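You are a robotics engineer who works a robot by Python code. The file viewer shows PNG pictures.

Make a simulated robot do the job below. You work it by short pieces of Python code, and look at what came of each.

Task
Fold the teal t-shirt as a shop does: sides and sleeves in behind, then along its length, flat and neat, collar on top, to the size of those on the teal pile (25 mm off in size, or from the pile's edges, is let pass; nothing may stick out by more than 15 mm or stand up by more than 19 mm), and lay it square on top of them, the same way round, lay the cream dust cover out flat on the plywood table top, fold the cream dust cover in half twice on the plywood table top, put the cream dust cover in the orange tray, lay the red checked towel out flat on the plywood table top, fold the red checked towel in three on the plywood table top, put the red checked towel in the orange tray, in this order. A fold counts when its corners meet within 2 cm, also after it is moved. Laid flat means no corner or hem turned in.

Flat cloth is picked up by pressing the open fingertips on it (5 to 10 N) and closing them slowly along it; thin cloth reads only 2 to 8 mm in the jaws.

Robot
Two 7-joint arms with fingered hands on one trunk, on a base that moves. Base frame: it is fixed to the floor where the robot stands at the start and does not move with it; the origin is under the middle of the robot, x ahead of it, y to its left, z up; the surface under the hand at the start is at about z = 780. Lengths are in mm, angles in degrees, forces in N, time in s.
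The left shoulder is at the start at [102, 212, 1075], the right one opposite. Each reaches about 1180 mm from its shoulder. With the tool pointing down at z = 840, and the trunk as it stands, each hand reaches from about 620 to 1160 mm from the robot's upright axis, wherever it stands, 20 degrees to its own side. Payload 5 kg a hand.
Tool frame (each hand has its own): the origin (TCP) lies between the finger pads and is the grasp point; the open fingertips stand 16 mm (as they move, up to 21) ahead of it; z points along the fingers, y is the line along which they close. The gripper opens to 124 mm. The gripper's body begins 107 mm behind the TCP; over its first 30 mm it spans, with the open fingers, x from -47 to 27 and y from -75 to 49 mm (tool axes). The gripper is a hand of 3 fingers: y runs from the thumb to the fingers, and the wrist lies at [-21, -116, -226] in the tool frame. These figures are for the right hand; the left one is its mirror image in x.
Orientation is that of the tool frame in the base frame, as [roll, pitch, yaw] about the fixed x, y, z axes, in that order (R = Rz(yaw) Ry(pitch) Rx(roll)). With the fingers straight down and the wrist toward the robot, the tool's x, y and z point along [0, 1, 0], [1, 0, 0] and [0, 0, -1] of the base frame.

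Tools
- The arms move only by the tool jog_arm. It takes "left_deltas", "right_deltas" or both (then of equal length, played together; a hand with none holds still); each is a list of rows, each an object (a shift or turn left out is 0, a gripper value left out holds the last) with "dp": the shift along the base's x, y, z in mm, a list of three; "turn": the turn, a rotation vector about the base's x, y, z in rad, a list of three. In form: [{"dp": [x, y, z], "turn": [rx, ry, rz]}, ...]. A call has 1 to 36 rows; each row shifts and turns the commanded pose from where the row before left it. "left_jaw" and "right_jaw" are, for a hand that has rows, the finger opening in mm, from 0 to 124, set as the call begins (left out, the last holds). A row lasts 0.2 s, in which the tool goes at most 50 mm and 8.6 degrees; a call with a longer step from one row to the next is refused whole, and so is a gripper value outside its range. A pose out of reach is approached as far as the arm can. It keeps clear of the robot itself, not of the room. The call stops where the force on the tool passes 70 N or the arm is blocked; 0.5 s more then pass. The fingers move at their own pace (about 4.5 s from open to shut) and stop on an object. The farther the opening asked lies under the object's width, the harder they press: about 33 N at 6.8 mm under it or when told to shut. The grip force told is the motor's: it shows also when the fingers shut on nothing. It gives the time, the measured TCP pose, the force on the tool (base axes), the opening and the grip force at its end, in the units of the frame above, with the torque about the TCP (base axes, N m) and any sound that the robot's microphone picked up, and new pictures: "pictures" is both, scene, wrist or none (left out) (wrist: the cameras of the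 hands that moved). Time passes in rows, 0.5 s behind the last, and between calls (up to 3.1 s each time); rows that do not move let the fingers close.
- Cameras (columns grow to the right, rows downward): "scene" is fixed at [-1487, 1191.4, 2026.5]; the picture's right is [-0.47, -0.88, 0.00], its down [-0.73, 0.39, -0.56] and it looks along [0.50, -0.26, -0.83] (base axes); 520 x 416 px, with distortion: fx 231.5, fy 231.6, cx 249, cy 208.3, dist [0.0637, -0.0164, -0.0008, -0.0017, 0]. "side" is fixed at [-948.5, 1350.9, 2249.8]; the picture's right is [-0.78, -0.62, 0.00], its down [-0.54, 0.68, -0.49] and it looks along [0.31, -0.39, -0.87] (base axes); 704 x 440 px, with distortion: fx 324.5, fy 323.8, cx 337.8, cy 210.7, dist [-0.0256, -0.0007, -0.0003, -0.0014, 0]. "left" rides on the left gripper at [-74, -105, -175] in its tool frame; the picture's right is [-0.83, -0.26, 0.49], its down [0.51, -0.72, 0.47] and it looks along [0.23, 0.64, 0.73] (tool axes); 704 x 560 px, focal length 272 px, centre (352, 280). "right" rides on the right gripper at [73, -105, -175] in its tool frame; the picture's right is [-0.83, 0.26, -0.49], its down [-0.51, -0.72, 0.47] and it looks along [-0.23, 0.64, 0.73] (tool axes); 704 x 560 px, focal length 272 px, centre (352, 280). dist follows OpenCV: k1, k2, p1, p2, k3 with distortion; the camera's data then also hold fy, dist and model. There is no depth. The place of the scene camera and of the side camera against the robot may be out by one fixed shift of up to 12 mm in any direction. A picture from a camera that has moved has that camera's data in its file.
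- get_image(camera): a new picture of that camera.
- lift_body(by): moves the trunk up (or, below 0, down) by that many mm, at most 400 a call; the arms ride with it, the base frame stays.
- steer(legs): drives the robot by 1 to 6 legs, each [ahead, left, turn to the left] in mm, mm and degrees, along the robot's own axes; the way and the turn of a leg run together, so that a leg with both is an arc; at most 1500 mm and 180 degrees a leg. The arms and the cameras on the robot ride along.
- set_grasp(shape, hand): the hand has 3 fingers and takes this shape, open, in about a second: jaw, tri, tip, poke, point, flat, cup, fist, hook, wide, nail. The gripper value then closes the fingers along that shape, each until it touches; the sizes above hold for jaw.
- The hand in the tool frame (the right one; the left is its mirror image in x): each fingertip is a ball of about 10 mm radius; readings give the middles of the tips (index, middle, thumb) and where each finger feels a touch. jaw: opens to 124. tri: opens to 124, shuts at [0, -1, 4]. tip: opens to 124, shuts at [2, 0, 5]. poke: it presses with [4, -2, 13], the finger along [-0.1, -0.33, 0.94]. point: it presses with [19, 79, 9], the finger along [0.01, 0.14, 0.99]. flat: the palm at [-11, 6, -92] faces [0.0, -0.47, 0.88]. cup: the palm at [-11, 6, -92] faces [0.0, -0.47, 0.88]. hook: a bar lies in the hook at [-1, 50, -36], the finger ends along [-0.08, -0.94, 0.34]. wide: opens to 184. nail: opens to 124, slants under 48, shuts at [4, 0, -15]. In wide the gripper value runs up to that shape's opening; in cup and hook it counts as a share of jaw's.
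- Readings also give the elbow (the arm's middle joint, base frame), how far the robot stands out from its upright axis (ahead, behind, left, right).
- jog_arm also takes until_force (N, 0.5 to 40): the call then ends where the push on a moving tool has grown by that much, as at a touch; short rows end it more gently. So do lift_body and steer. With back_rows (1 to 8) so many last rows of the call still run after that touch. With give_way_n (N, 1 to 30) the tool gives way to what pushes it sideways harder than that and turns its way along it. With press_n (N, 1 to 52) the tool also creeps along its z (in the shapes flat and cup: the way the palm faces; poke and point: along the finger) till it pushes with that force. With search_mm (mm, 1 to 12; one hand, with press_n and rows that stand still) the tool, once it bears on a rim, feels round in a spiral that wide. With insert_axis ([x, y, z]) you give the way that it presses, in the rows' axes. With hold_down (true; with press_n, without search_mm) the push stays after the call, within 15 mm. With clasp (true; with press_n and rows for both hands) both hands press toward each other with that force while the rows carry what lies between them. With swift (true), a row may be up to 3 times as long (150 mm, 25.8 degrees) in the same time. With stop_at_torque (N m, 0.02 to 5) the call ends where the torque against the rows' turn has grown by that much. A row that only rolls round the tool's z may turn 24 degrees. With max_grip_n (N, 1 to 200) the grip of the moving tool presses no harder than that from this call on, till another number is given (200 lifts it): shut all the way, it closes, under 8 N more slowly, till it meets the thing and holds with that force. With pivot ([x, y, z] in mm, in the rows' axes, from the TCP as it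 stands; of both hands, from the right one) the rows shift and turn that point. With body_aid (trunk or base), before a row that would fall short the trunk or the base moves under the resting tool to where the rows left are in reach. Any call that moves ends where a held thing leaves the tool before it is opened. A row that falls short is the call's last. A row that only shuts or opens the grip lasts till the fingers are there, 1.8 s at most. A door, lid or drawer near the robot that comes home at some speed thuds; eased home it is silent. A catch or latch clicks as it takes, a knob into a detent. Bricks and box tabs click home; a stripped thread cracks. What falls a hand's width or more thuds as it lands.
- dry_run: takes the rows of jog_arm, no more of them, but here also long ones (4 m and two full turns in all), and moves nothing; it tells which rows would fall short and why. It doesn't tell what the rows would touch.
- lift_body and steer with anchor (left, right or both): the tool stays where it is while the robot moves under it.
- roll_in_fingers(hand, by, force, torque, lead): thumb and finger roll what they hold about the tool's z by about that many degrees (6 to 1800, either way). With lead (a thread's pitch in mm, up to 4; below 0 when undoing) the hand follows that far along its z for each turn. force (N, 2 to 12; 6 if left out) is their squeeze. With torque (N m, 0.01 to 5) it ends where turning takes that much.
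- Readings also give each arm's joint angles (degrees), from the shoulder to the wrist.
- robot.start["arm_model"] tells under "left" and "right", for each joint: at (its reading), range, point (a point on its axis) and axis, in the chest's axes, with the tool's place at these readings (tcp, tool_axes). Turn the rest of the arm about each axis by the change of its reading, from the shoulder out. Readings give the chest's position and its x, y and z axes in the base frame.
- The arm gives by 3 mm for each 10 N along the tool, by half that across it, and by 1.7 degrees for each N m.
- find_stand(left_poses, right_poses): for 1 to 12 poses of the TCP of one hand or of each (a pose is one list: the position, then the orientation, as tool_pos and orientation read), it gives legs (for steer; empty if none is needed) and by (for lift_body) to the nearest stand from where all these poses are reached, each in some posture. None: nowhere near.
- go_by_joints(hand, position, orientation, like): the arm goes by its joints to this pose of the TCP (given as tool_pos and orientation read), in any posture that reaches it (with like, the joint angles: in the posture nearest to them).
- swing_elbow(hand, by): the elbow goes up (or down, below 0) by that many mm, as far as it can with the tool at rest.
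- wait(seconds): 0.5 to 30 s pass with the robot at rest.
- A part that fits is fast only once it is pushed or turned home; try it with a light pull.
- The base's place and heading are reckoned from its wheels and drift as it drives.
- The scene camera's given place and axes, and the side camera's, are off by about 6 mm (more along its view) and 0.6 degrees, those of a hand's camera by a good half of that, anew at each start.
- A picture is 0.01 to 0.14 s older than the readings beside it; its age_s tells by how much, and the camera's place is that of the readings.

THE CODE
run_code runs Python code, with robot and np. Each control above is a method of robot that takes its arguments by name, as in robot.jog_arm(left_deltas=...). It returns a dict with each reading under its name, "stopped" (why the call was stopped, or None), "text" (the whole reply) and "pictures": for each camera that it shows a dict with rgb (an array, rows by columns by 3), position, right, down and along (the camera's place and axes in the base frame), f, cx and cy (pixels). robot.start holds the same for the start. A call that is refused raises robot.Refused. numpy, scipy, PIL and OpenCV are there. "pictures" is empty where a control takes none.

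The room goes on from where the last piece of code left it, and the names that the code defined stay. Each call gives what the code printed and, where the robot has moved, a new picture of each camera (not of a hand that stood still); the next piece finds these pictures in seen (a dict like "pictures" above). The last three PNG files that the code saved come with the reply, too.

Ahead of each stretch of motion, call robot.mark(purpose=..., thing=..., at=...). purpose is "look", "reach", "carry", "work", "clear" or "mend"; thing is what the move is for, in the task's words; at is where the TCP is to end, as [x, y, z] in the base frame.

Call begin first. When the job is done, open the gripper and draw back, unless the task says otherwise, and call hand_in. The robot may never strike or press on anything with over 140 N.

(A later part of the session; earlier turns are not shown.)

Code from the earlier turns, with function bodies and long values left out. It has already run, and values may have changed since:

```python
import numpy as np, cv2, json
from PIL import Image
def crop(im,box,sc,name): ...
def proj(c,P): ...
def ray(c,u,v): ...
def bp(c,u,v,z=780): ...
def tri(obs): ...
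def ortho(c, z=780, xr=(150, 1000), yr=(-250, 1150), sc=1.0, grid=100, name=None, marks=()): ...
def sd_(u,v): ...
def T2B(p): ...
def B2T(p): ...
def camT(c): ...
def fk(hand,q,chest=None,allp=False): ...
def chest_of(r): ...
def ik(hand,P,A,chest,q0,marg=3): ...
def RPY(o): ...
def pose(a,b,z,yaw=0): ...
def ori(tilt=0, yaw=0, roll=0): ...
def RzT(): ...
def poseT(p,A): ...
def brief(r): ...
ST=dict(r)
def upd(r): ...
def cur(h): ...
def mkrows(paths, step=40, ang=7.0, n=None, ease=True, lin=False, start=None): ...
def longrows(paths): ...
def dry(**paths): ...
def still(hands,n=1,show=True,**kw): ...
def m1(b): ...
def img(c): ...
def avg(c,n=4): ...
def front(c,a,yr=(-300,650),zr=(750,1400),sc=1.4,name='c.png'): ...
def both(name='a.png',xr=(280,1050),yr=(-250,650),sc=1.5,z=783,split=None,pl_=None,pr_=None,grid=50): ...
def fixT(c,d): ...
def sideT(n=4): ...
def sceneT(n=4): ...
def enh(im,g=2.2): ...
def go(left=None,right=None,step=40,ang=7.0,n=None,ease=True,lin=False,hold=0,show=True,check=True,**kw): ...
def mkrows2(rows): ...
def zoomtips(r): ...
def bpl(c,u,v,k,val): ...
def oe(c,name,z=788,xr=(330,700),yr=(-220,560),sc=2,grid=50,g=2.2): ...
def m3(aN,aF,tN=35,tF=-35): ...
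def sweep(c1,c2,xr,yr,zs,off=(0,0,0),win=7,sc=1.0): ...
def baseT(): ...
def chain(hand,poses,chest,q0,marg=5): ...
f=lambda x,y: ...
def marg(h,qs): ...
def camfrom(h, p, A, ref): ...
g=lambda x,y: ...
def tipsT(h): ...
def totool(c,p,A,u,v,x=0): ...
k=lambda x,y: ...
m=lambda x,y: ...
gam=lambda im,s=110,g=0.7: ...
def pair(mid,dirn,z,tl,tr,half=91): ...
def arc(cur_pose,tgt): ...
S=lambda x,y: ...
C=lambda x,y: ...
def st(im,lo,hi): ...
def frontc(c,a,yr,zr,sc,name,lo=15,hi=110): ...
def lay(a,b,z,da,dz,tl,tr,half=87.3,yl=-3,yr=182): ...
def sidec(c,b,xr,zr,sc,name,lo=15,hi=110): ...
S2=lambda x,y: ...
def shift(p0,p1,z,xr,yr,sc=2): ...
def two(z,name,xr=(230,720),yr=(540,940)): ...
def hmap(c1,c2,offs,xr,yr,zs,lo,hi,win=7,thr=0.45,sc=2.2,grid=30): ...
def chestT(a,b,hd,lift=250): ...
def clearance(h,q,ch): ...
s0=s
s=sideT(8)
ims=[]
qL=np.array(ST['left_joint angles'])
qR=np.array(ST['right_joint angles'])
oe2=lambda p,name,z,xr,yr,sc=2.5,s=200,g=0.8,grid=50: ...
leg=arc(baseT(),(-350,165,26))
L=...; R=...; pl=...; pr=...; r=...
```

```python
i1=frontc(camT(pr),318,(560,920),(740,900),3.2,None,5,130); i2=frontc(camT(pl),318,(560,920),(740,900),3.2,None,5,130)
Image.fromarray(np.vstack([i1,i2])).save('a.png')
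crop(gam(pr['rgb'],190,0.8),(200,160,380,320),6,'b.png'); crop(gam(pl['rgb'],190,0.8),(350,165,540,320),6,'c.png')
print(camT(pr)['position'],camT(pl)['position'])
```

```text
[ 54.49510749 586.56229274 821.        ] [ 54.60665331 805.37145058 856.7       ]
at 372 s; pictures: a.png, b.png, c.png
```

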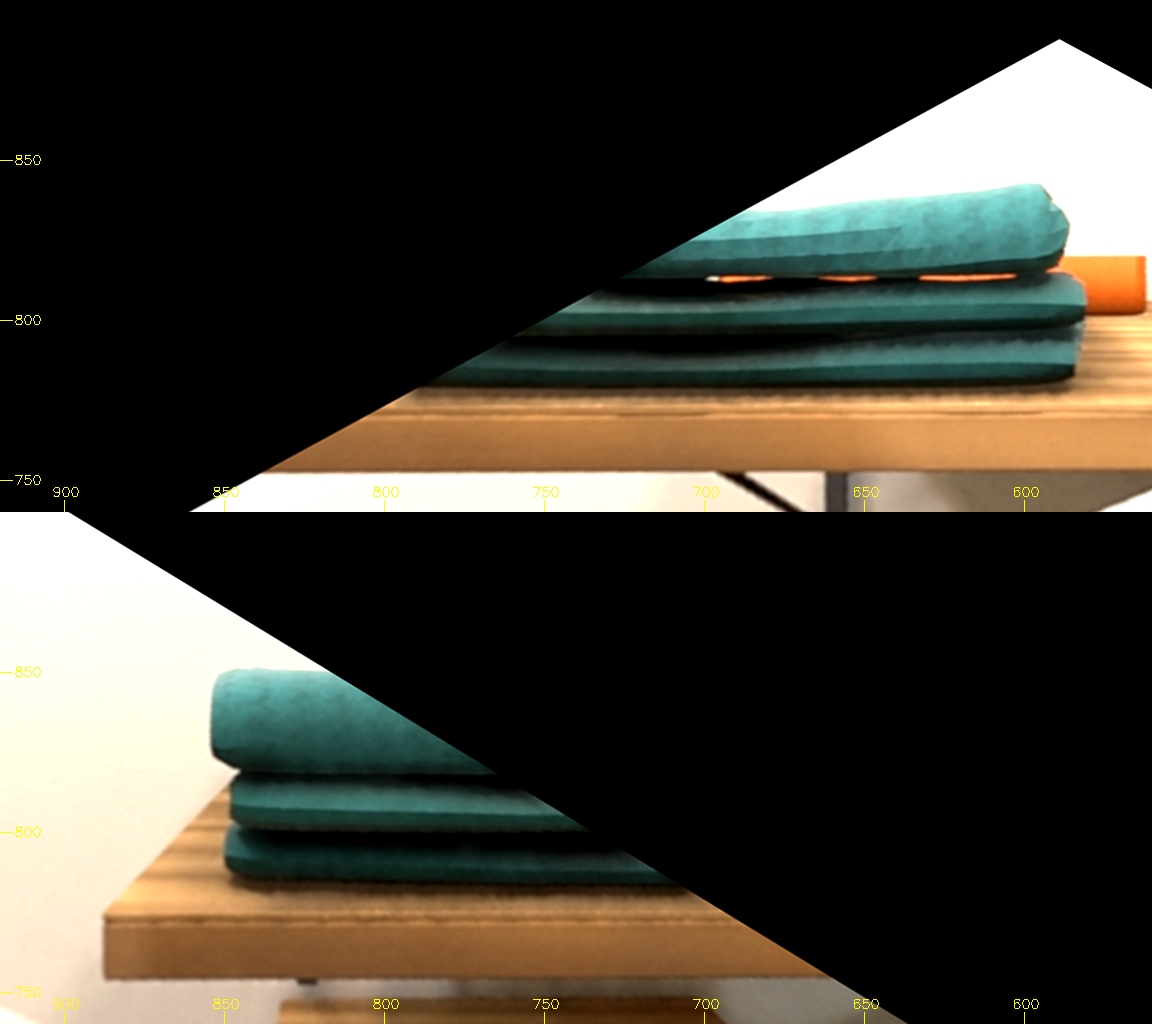

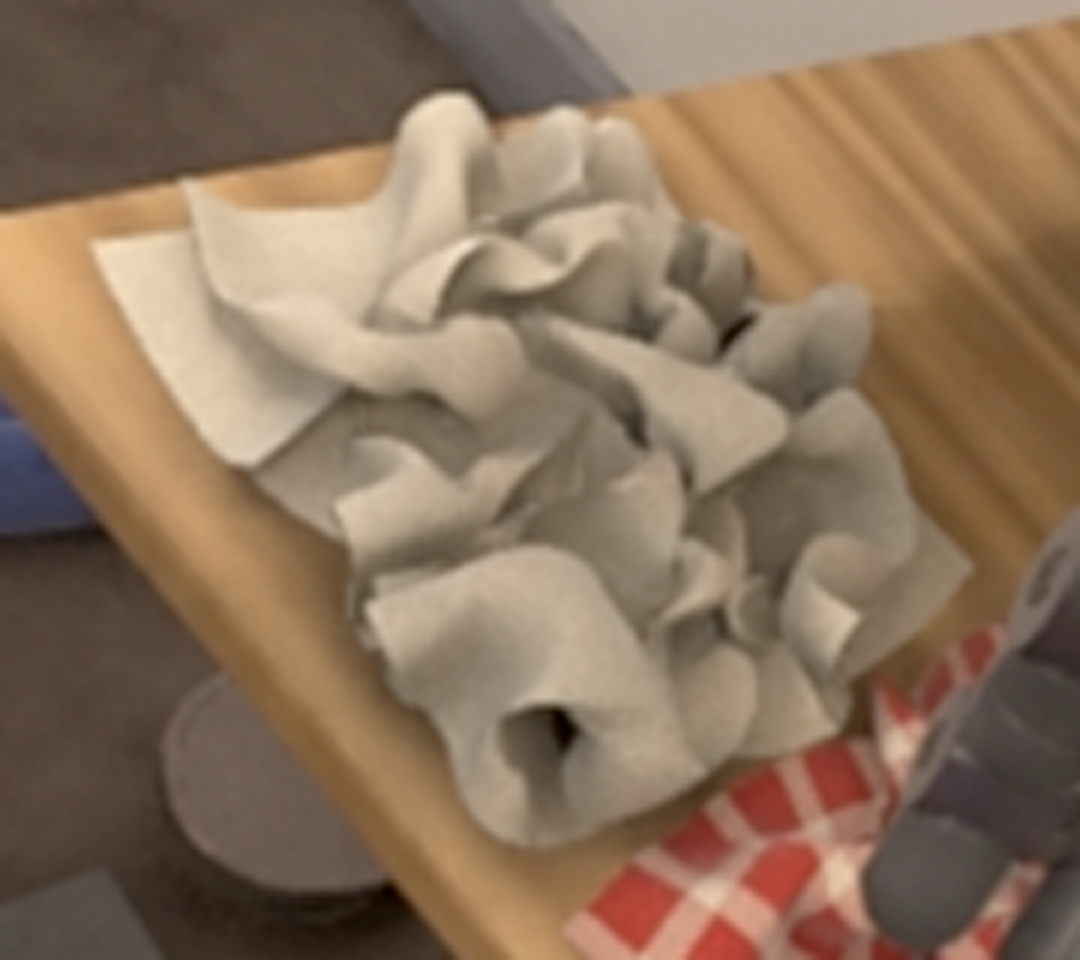

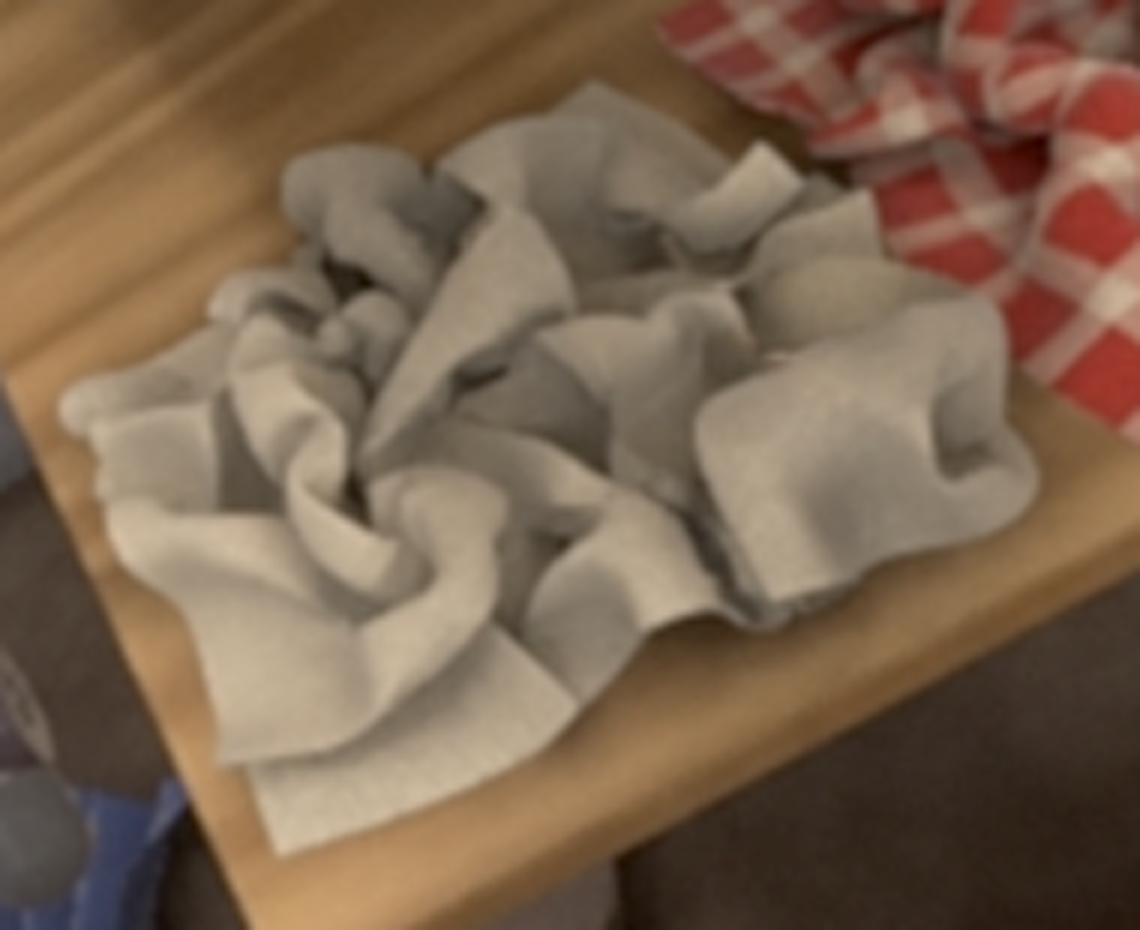

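```python
AL=ori(0,80,-16); print('tool z',np.round(AL[:,2],2))
if AL[0,2]<0: AL=ori(0,80,16)
print('tool z',np.round(AL[:,2],2))
print(ST['chest position'],ST['trunk travel left (down, up)'])
qL=np.array(ST['left_joint angles']);qR=np.array(ST['right_joint angles'])
def chestNow(): return B2T(ST['chest position']), RzT().T@np.array(ST['chest axes']).T
e,qs=chain('left',[((220,865,600),ori(0,40)),((303,838,476),AL)],chestNow(),qL); P,A_,pts=fk('left',qs[-1],chestNow(),True); print(round(e),qs[-1],np.round(pts))
dry(left=[((215,865,600),ori(0,40)),((298,838,520),AL),((303,838,474),AL)],right=[((200,600,590),ori(18,20)),((215,625,525),ori(35,15)),((215,625,525),ori(35,15))])
```

```text
tool z [ 0.27 -0.05 -0.96]
tool z [ 0.27 -0.05 -0.96]
[-304.2, 163.9, 1157.5] [-339.0, 225.0]
0 [ 59.  21. -25.  68.  -4. -61.  84.] [[-324.  319. 1147.]
 [-360.  395. 1147.]
 [-329.  466. 1026.]
 [-222.  634.  754.]
 [ -90.  679.  712.]
 [ 203.  741.  690.]
 [ 221.  771.  648.]]
every row is in reach
left fingertips at the last pose, as now bent (base frame): [[220.0, 895.0, 470.0], [197.0, 895.0, 464.0], [208.0, 838.0, 470.0]]
right fingertips at the last pose, as now bent (base frame): [[165.0, 662.0, 535.0], [175.0, 640.0, 536.0], [126.0, 637.0, 504.0]]
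at 372 s; pictures: scene, side
```

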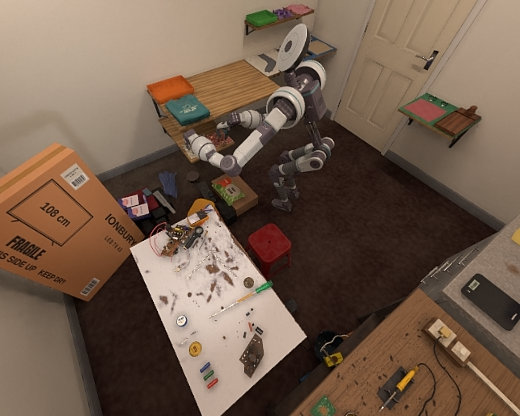

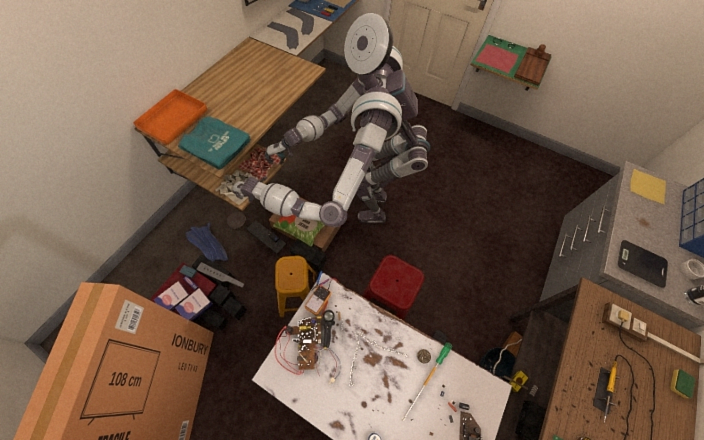

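```python
upd(robot.set_grasp(shape='tip',hand='left'))
r=go(left=[((205,865,600),ori(0,40,-6)),((275,842,530),ori(0,75,-15)),((299,838,497),AL)],right=[((190,580,600),ori(15,22)),((200,600,550),ori(28,17)),((210,610,525),ori(35,15))],step=22,ang=6,left_jaw=28,hold=3)
print(tipsT('left'),ST['left_fingertips'])
pl=avg('left',3); pr=avg('right',3)
crop(gam(pr['rgb'],190,0.8),(130,120,400,360),4.5,'b.png'); crop(gam(pl['rgb'],190,0.8),(270,220,560,480),4,'a.png')
```

```text
stopped: None | t 377.7
left T [299.  838.6 497.3] ori [179.8, 16.0, 176.0] F [0.0, 0.7, 0.2] open 24.3 grip 0.0 q [58.5, 22.8, -26.0, 71.8, -3.1, -63.5, 83.8] elb [-233.  643.  757.]
right T [209.7 609.6 524.5] ori [145.1, 0.2, 111.1] F [0.6, 0.4, -1.7] open 33.6 grip 0.0 q [54.1, 3.7, -67.7, 81.4, -51.4, -75.1, 88.5] elb [-13.  93. 704.]
[[307.2 861.  492.1]
 [271.  839.3 547.3]
 [295.3 815.1 493.5]] [[-2.4, 23.5, 6.2], [12.8, -4.1, -55.7], [0.5, -23.7, 3.7]]
at 378 s; pictures: scene, right, left, side, b.png, a.png
```

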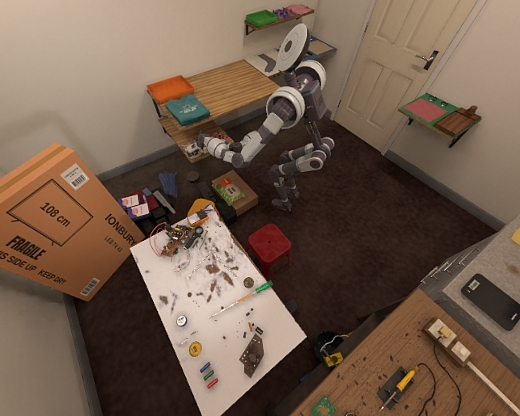

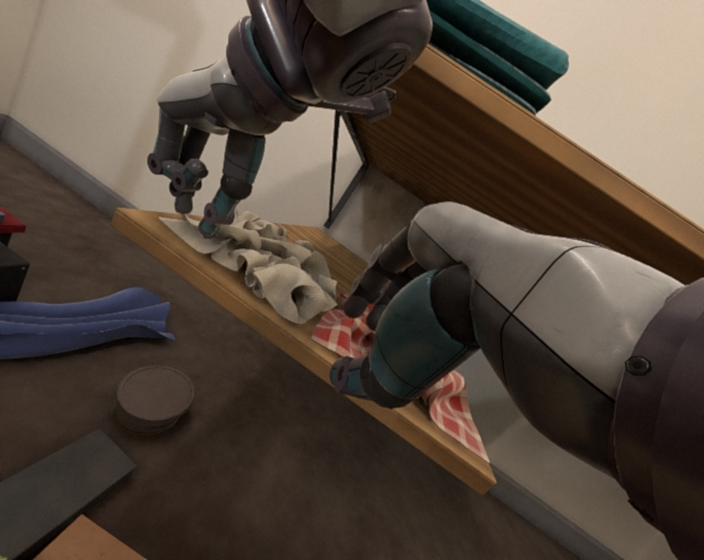

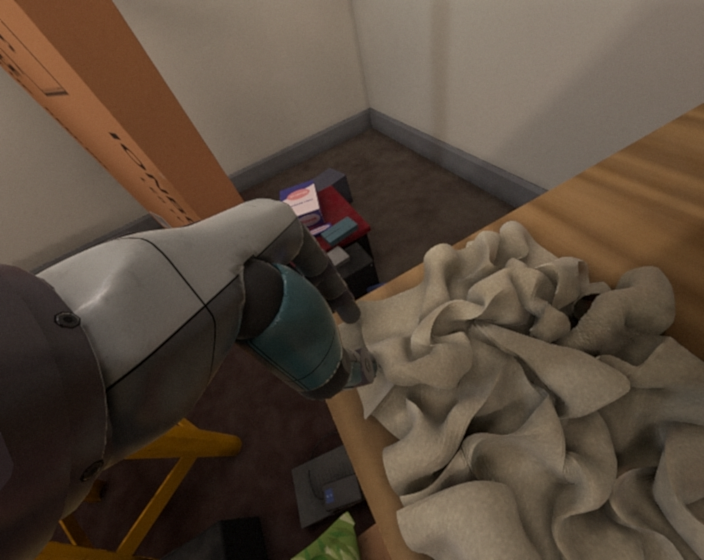

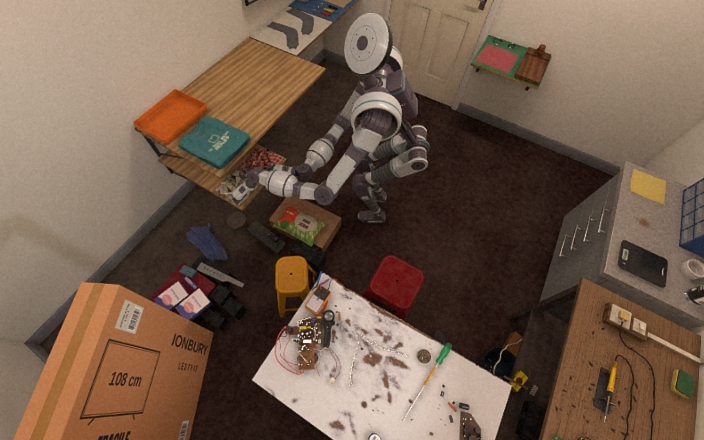

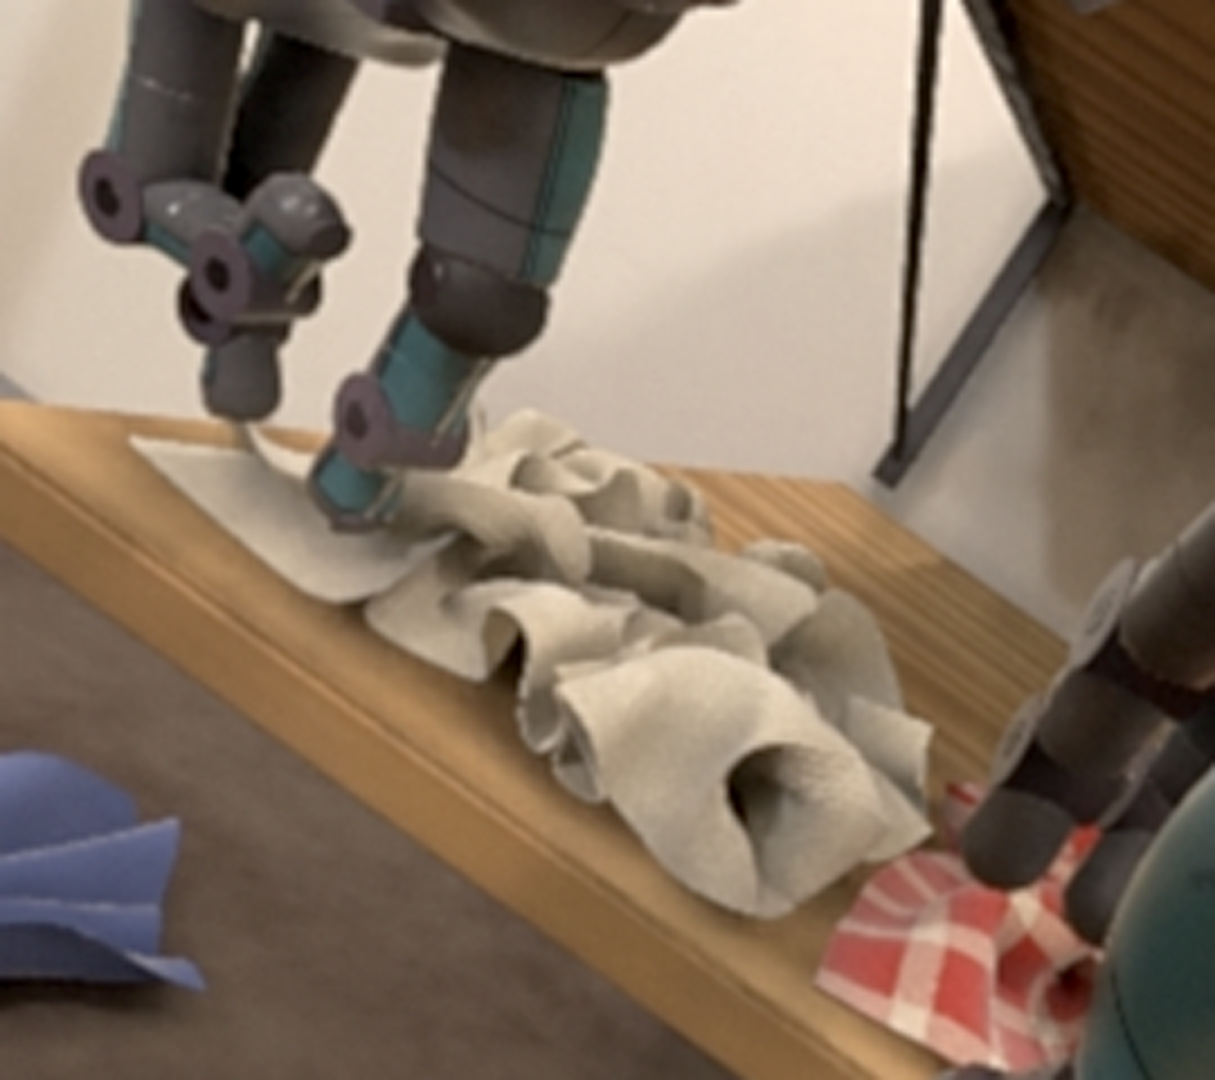

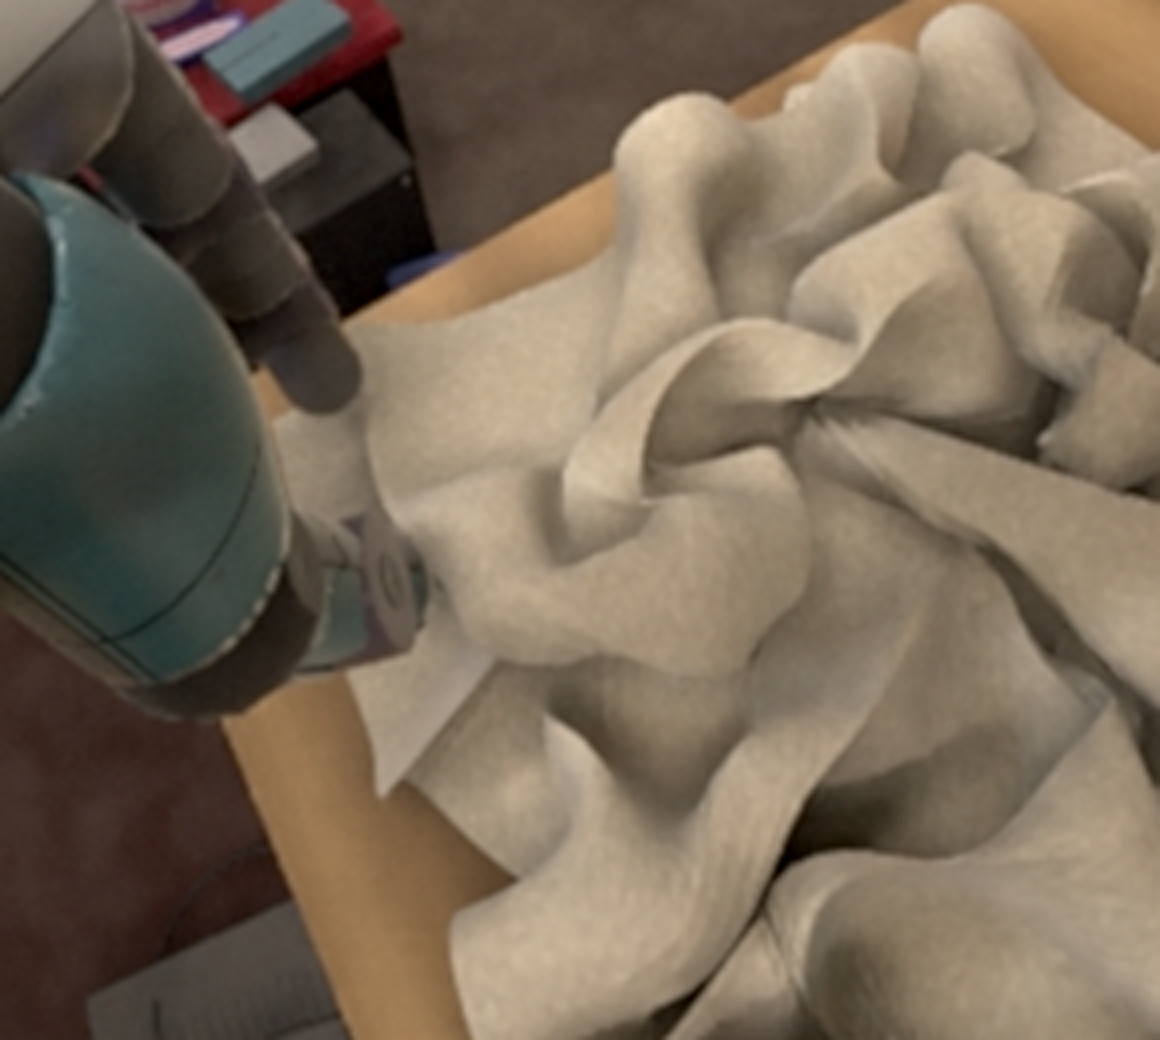

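```python
c=camT(pl); ortho({**c,'rgb':gam(pl['rgb'],170,0.9)},z=461,xr=(240,400),yr=(760,910),sc=6,grid=20,name='a.png',marks=[(309,865.5),(297.5,819.6)])
g=lambda x,y:(130+x/4.5,120+y/4.5); f=lambda x,y:(270+x/4,220+y/4)
print('corner by right cam',bpl(pr,*g(130,437),2,461), 'pleat',tri([(camT(pr),*g(338,603)),(c,*f(380,797))]))
print('lip end',tri([(camT(pr),*g(240,424)),(c,*f(342,324))]))
print('board edge',bpl(pl,*f(222,720),2,460),bpl(pl,*f(352,1035),2,460))
```

```text
corner by right cam [311. 874. 461.] pleat (array([281.18862611, 786.44406259, 471.66867142]), [array([-0.4, -0.3]), array([0.5, 0.5])])
lip end (array([322.25100554, 865.82560483, 481.23299038]), [array([-4.8, -6.6]), array([7.5, 6.5])])
board edge [257. 819. 460.] [258. 760. 460.]
at 378 s; pictures: a.png
```

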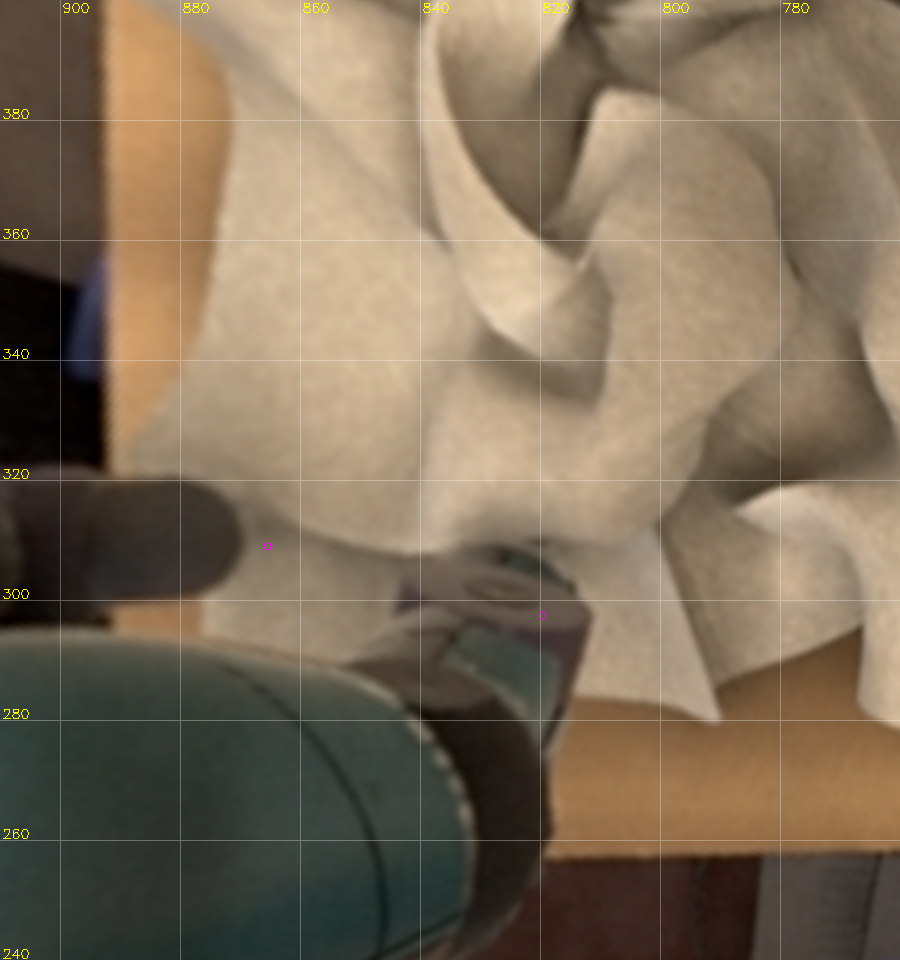

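```python
AL=ori(0,86,-16)
r=go(left=[((294.5,843,483),AL)],step=8,show=False)
r=still(['left'],6,press_n=6); print(tipsT('left'))
r=still(['left'],8,press_n=6,left_jaw=0,pictures='wrist'); print(tipsT('left'))
pl=r['pictures']['left']; pr=img('right')
crop(gam(pr['rgb'],190,0.8),(130,150,300,300),7,'b.png'); crop(gam(pl['rgb'],190,0.8),(290,270,450,430),6,'a.png')
```

```text
stopped: None | t 379.9
left T [294.2 842.8 484.6] ori [-179.7, 16.0, -177.4] F [-1.4, -0.1, 5.7] open 26.1 grip 0.0 q [58.9, 21.2, -25.6, 69.3, -6.1, -65.7, 89.5] elb [-224.  634.  754.]
right T [209.4 609.3 524.9] ori [145.1, 0.2, 111.1] F [0.5, 0.5, -1.8] open 33.6 grip 0.0 q [54.0, 3.7, -67.7, 81.3, -51.4, -75.1, 88.5] elb [-13.  93. 704.]
[[299.7 866.  479.2]
 [266.3 840.8 534.6]
 [293.  817.9 480.1]]
stopped: None | t 383.5
left T [295.5 842.  484.4] ori [-179.8, 16.1, -177.4] F [1.4, -1.0, 7.0] open 0.0 grip 32.9 q [58.9, 21.0, -25.7, 69.2, -6.4, -65.6, 89.8] elb [-223.  633.  754.]
right T [209.4 609.3 525. ] ori [145.1, 0.2, 111.1] F [0.4, 0.6, -1.8] open 33.6 grip 0.1 q [54.0, 3.7, -67.7, 81.3, -51.4, -75.1, 88.5] elb [-13.  93. 704.]
[[300.9 846.7 480.8]
 [263.4 841.1 548.6]
 [296.6 834.8 480.8]]
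at 384 s; pictures: scene, left, side, b.png, a.png
```

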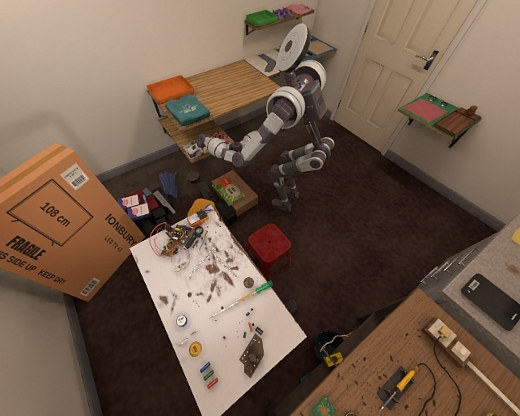

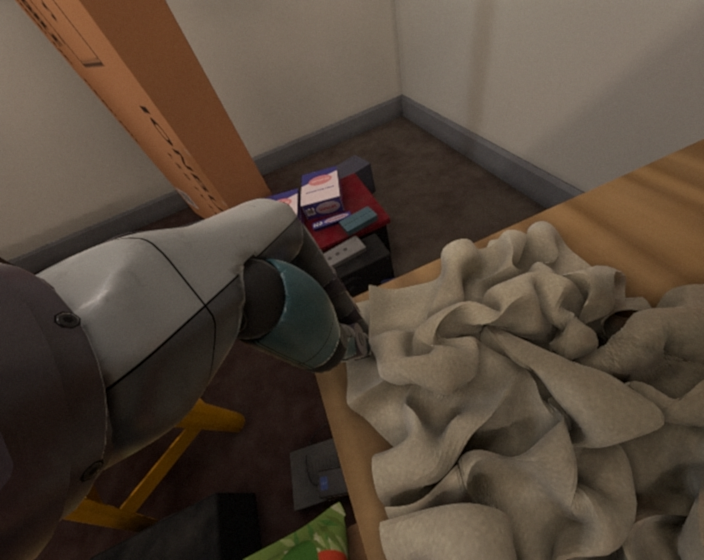

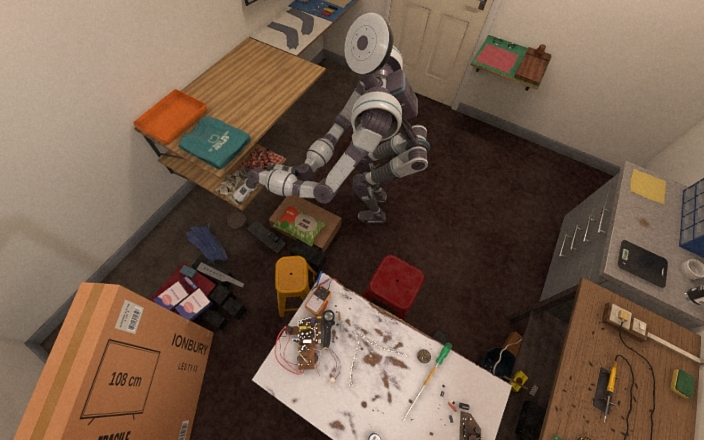

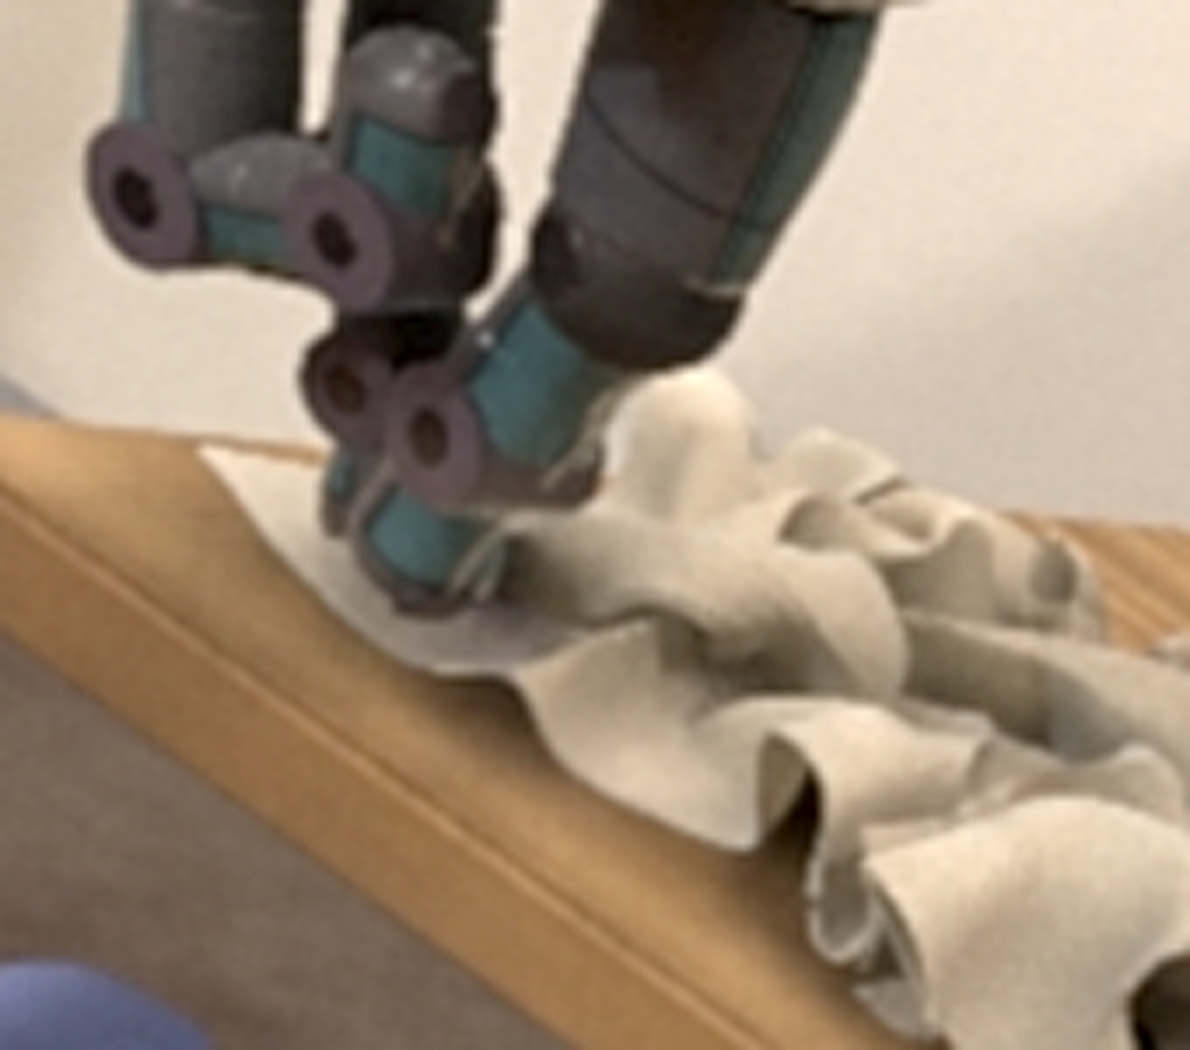

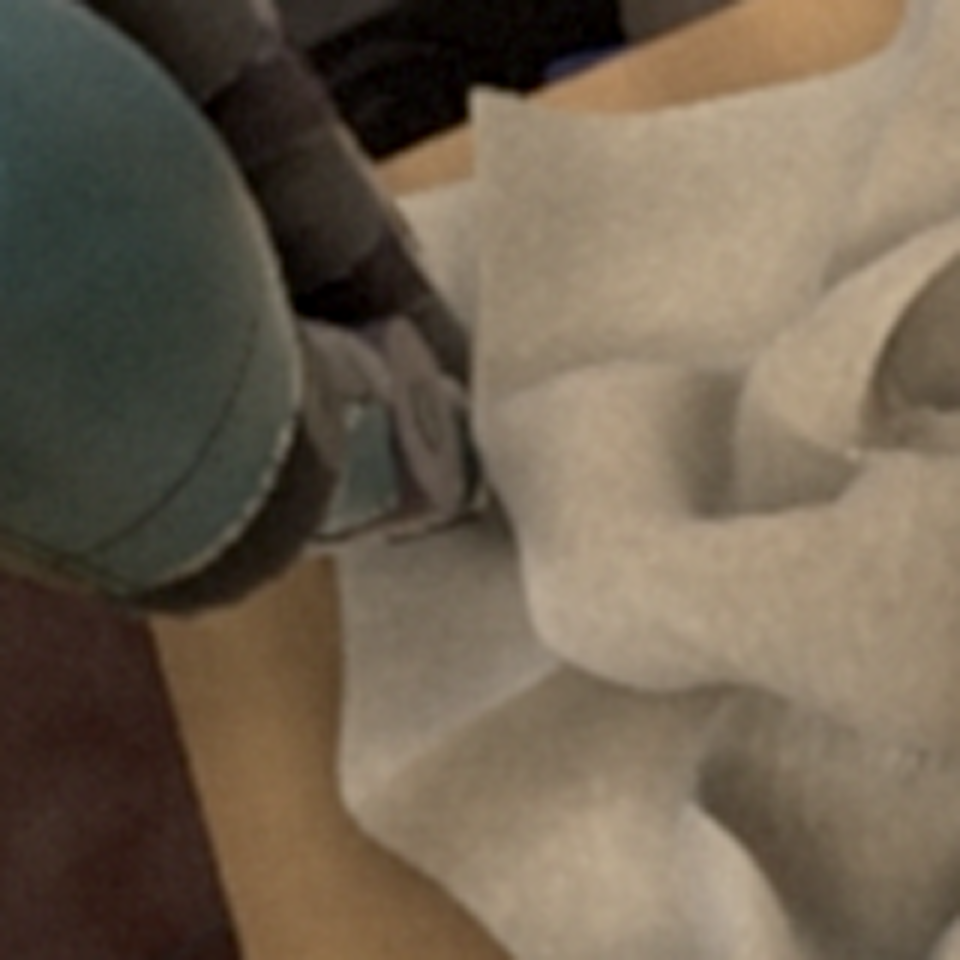

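```python
robot.mark(purpose='carry',thing='cream dust cover',at=[float(x) for x in T2B([255,880,545])])
r=go(left=[((290,845,505),AL),((265,865,535),ori(0,84,-14))],step=12,pictures='wrist')
pl=r['pictures']['left']; pr=img('right')
crop(gam(pr['rgb'],190,0.8),(100,110,360,340),4.5,'b.png'); crop(gam(pl['rgb'],190,0.8),(290,250,560,480),4,'a.png')
```

```text
stopped: None | t 385.6
left T [264.6 866.  532. ] ori [179.9, 14.0, -179.7] F [0.4, 0.6, 0.4] open 0.0 grip 2.9 q [57.2, 25.7, -23.5, 77.5, -2.1, -70.7, 83.7] elb [-254.  660.  761.]
right T [209.6 609.5 524.6] ori [145.1, 0.2, 111.1] F [0.7, 0.6, -1.7] open 33.6 grip 0.2 q [54.0, 3.7, -67.7, 81.3, -51.4, -75.1, 88.5] elb [-13.  93. 704.]
at 386 s; pictures: scene, left, side, b.png, a.png
```

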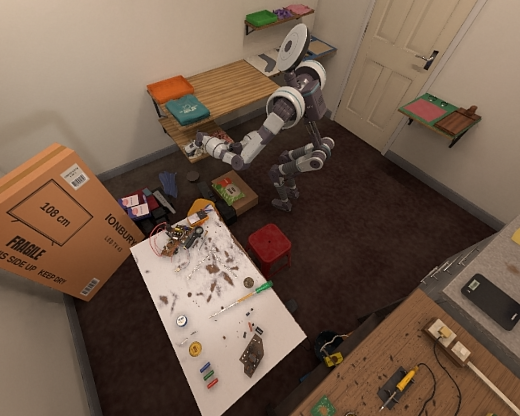

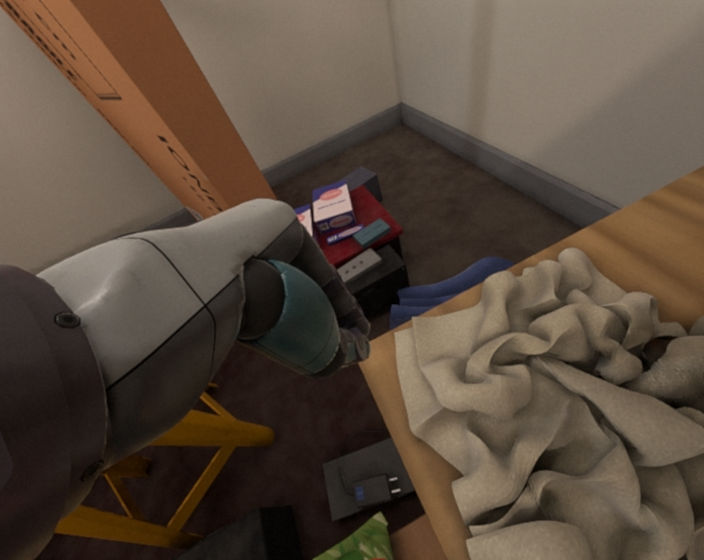

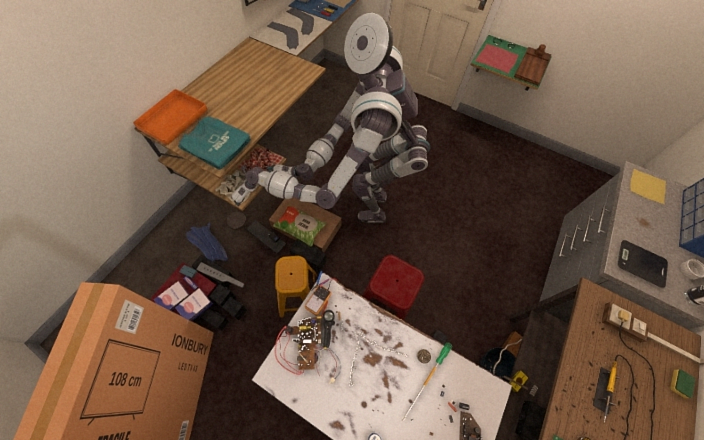

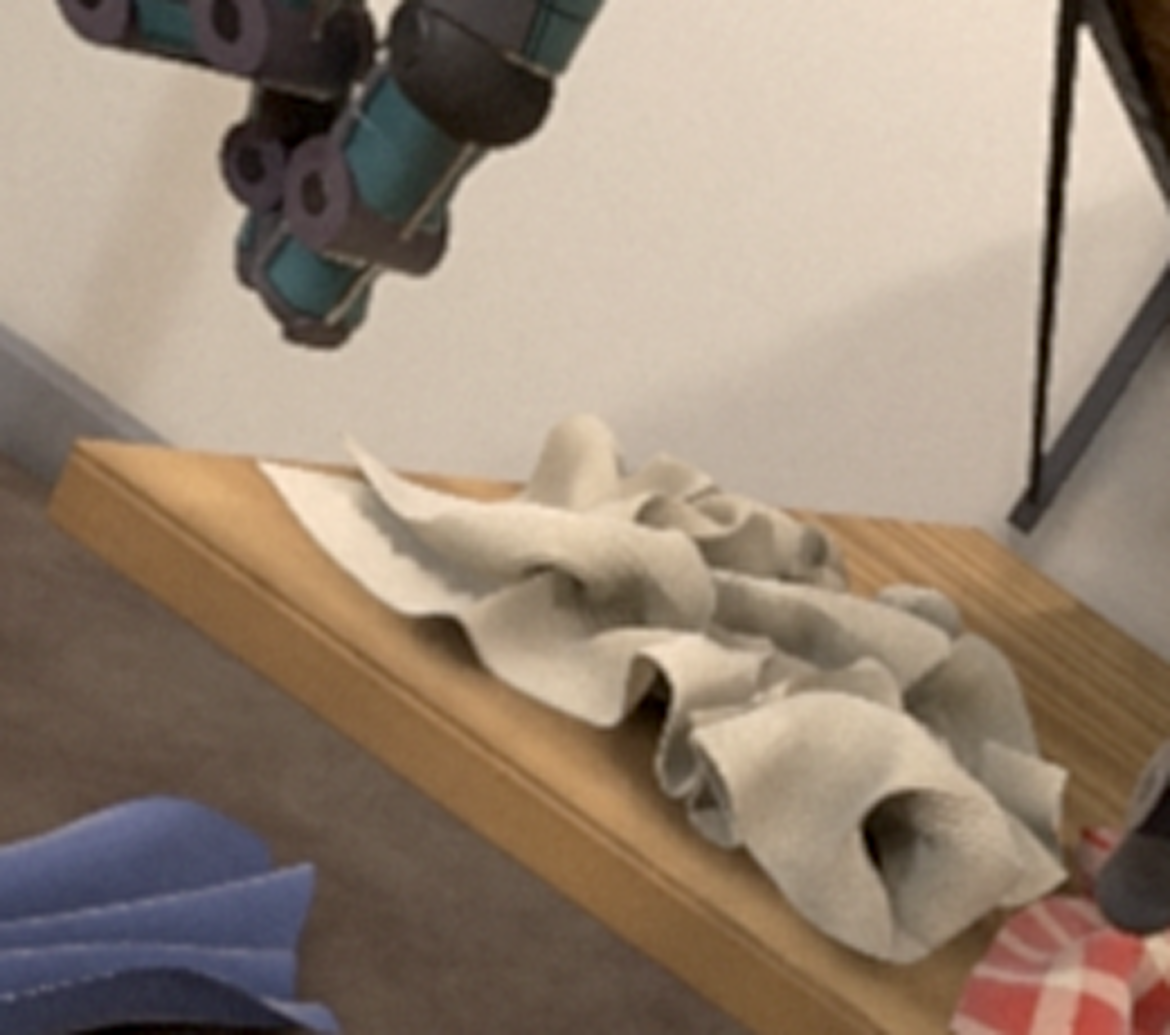

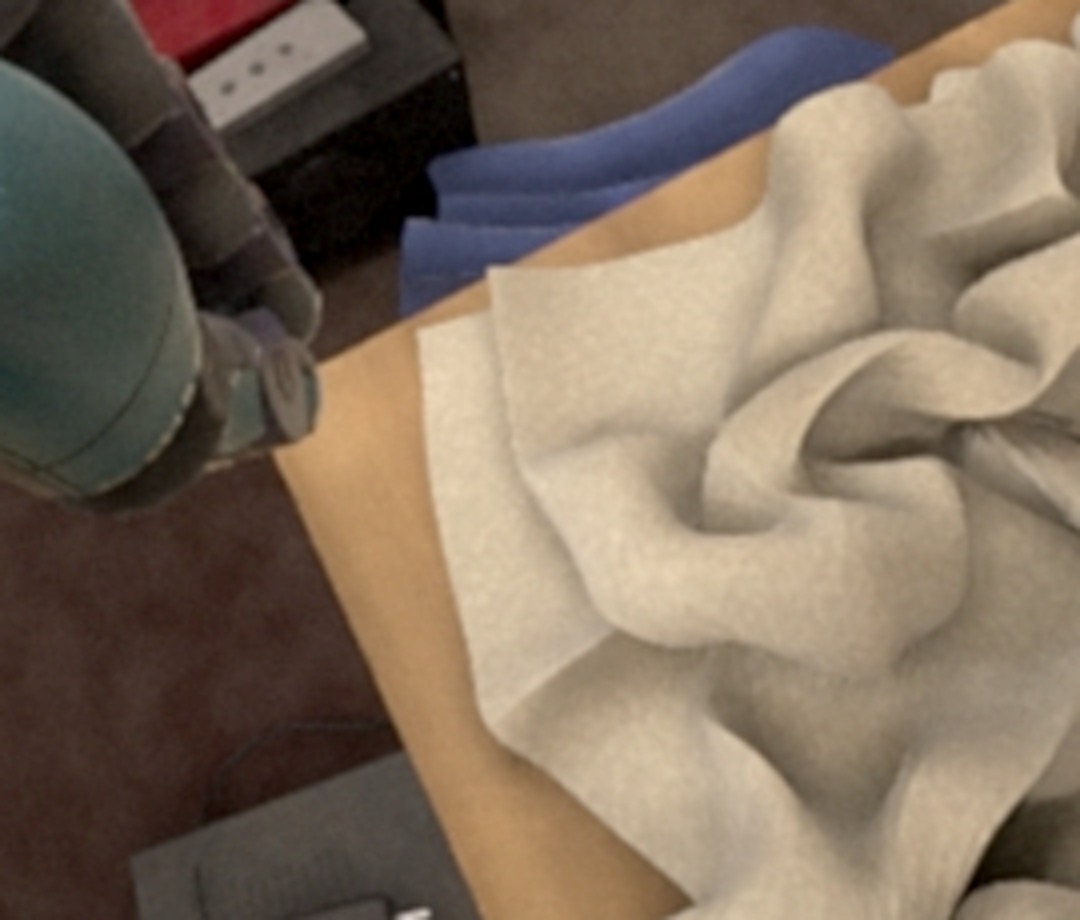

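```python
pl=avg('left',3); c=camT(pl)
ortho({**c,'rgb':gam(pl['rgb'],170,0.9)},z=466,xr=(230,420),yr=(720,930),sc=5,grid=20,name='a.png')
print(c['position'],tipsT('left'))
f=lambda x,y:(290+x/4,250+y/4); g=lambda x,y:(100+x/4.5,110+y/4.5)
print(tri([(c,*f(418,330)),(camT(pr),*g(258,462))]))
```

```text
[282.44935812 757.6812853  719.        ] [[272.  872.8 526.2]
 [235.6 866.6 594.9]
 [264.  856.8 529.2]]
(array([304.41181581, 878.19345714, 468.35759496]), [array([3.7, 2.5]), array([-3.3, -2.9])])
at 386 s; pictures: a.png
```

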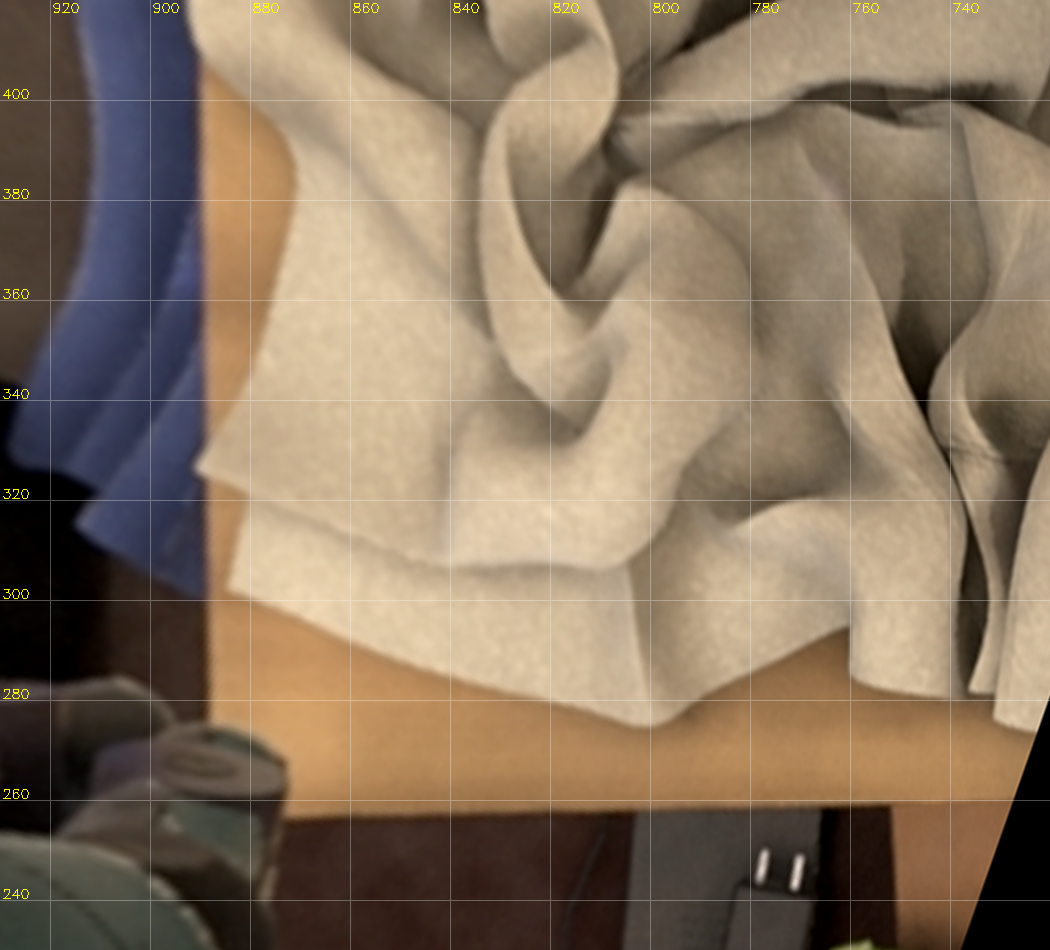

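```python
robot.mark(purpose='mend',thing='cream dust cover',at=[float(x) for x in T2B([262,875,483])])
AL=ori(0,84,-14)
r=go(left=[((280,835,505),AL),((287,829,485),AL)],step=14,show=False)
r=still(['left'],4,press_n=3); print(tipsT('left'))
p0=cur('left')[0]
r=go(left=[(p0+[-26,45,0],AL)],step=10,press_n=3)
p1=cur('left')[0]
r=go(left=[(p1+[-2,0,22],AL),((225,880,535),ori(5,55,-8))],step=20,pictures='wrist')
pl=r['pictures']['left']; pr=img('right'); c=camT(pl)
ortho({**c,'rgb':gam(pl['rgb'],170,0.9)},z=466,xr=(220,420),yr=(720,960),sc=4.5,grid=20,name='a.png')
crop(gam(pr['rgb'],190,0.8),(100,110,360,340),4.5,'b.png')
```

```text
stopped: None | t 388.8
left T [287.8 828.7 482.1] ori [179.8, 14.1, -179.8] F [0.9, 0.7, 3.3] open 0.0 grip 26.2 q [57.9, 21.2, -26.2, 71.1, -6.5, -67.0, 87.6] elb [-230.  631.  751.]
right T [209.5 609.4 524.7] ori [145.1, 0.2, 111.1] F [0.6, 0.6, -1.7] open 33.6 grip 0.0 q [54.0, 3.7, -67.7, 81.2, -51.5, -75.0, 88.6] elb [-13.  93. 705.]
[[294.5 826.2 481.7]
 [257.1 829.4 548.4]
 [281.2 832.9 479.9]]
stopped: None | t 390.9
left T [262.6 873.6 481.7] ori [-179.8, 13.9, -179.6] F [1.9, -1.0, 6.0] open 0.0 grip 33.0 q [57.3, 24.1, -23.8, 70.3, -3.4, -64.4, 84.5] elb [-246.  650.  757.]
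right T [209.5 609.2 524.9] ori [145.1, 0.2, 111.1] F [0.6, 0.6, -1.7] open 33.6 grip 0.0 q [54.0, 3.7, -67.7, 81.2, -51.5, -75.0, 88.6] elb [-13.  93. 705.]
stopped: None | t 393.4
left T [224.3 880.5 531.8] ori [175.1, 7.9, 150.7] F [0.5, 0.4, 0.6] open 0.0 grip 3.1 q [53.7, 37.5, -28.7, 82.8, 11.5, -54.9, 60.4] elb [-327.  717.  793.]
right T [209.7 609.5 524.5] ori [145.1, 0.2, 111.1] F [0.4, 0.5, -1.6] open 33.6 grip 0.0 q [54.0, 3.7, -67.7, 81.3, -51.5, -75.0, 88.5] elb [-13.  93. 704.]
at 393 s; pictures: scene, left, side, a.png, b.png
```

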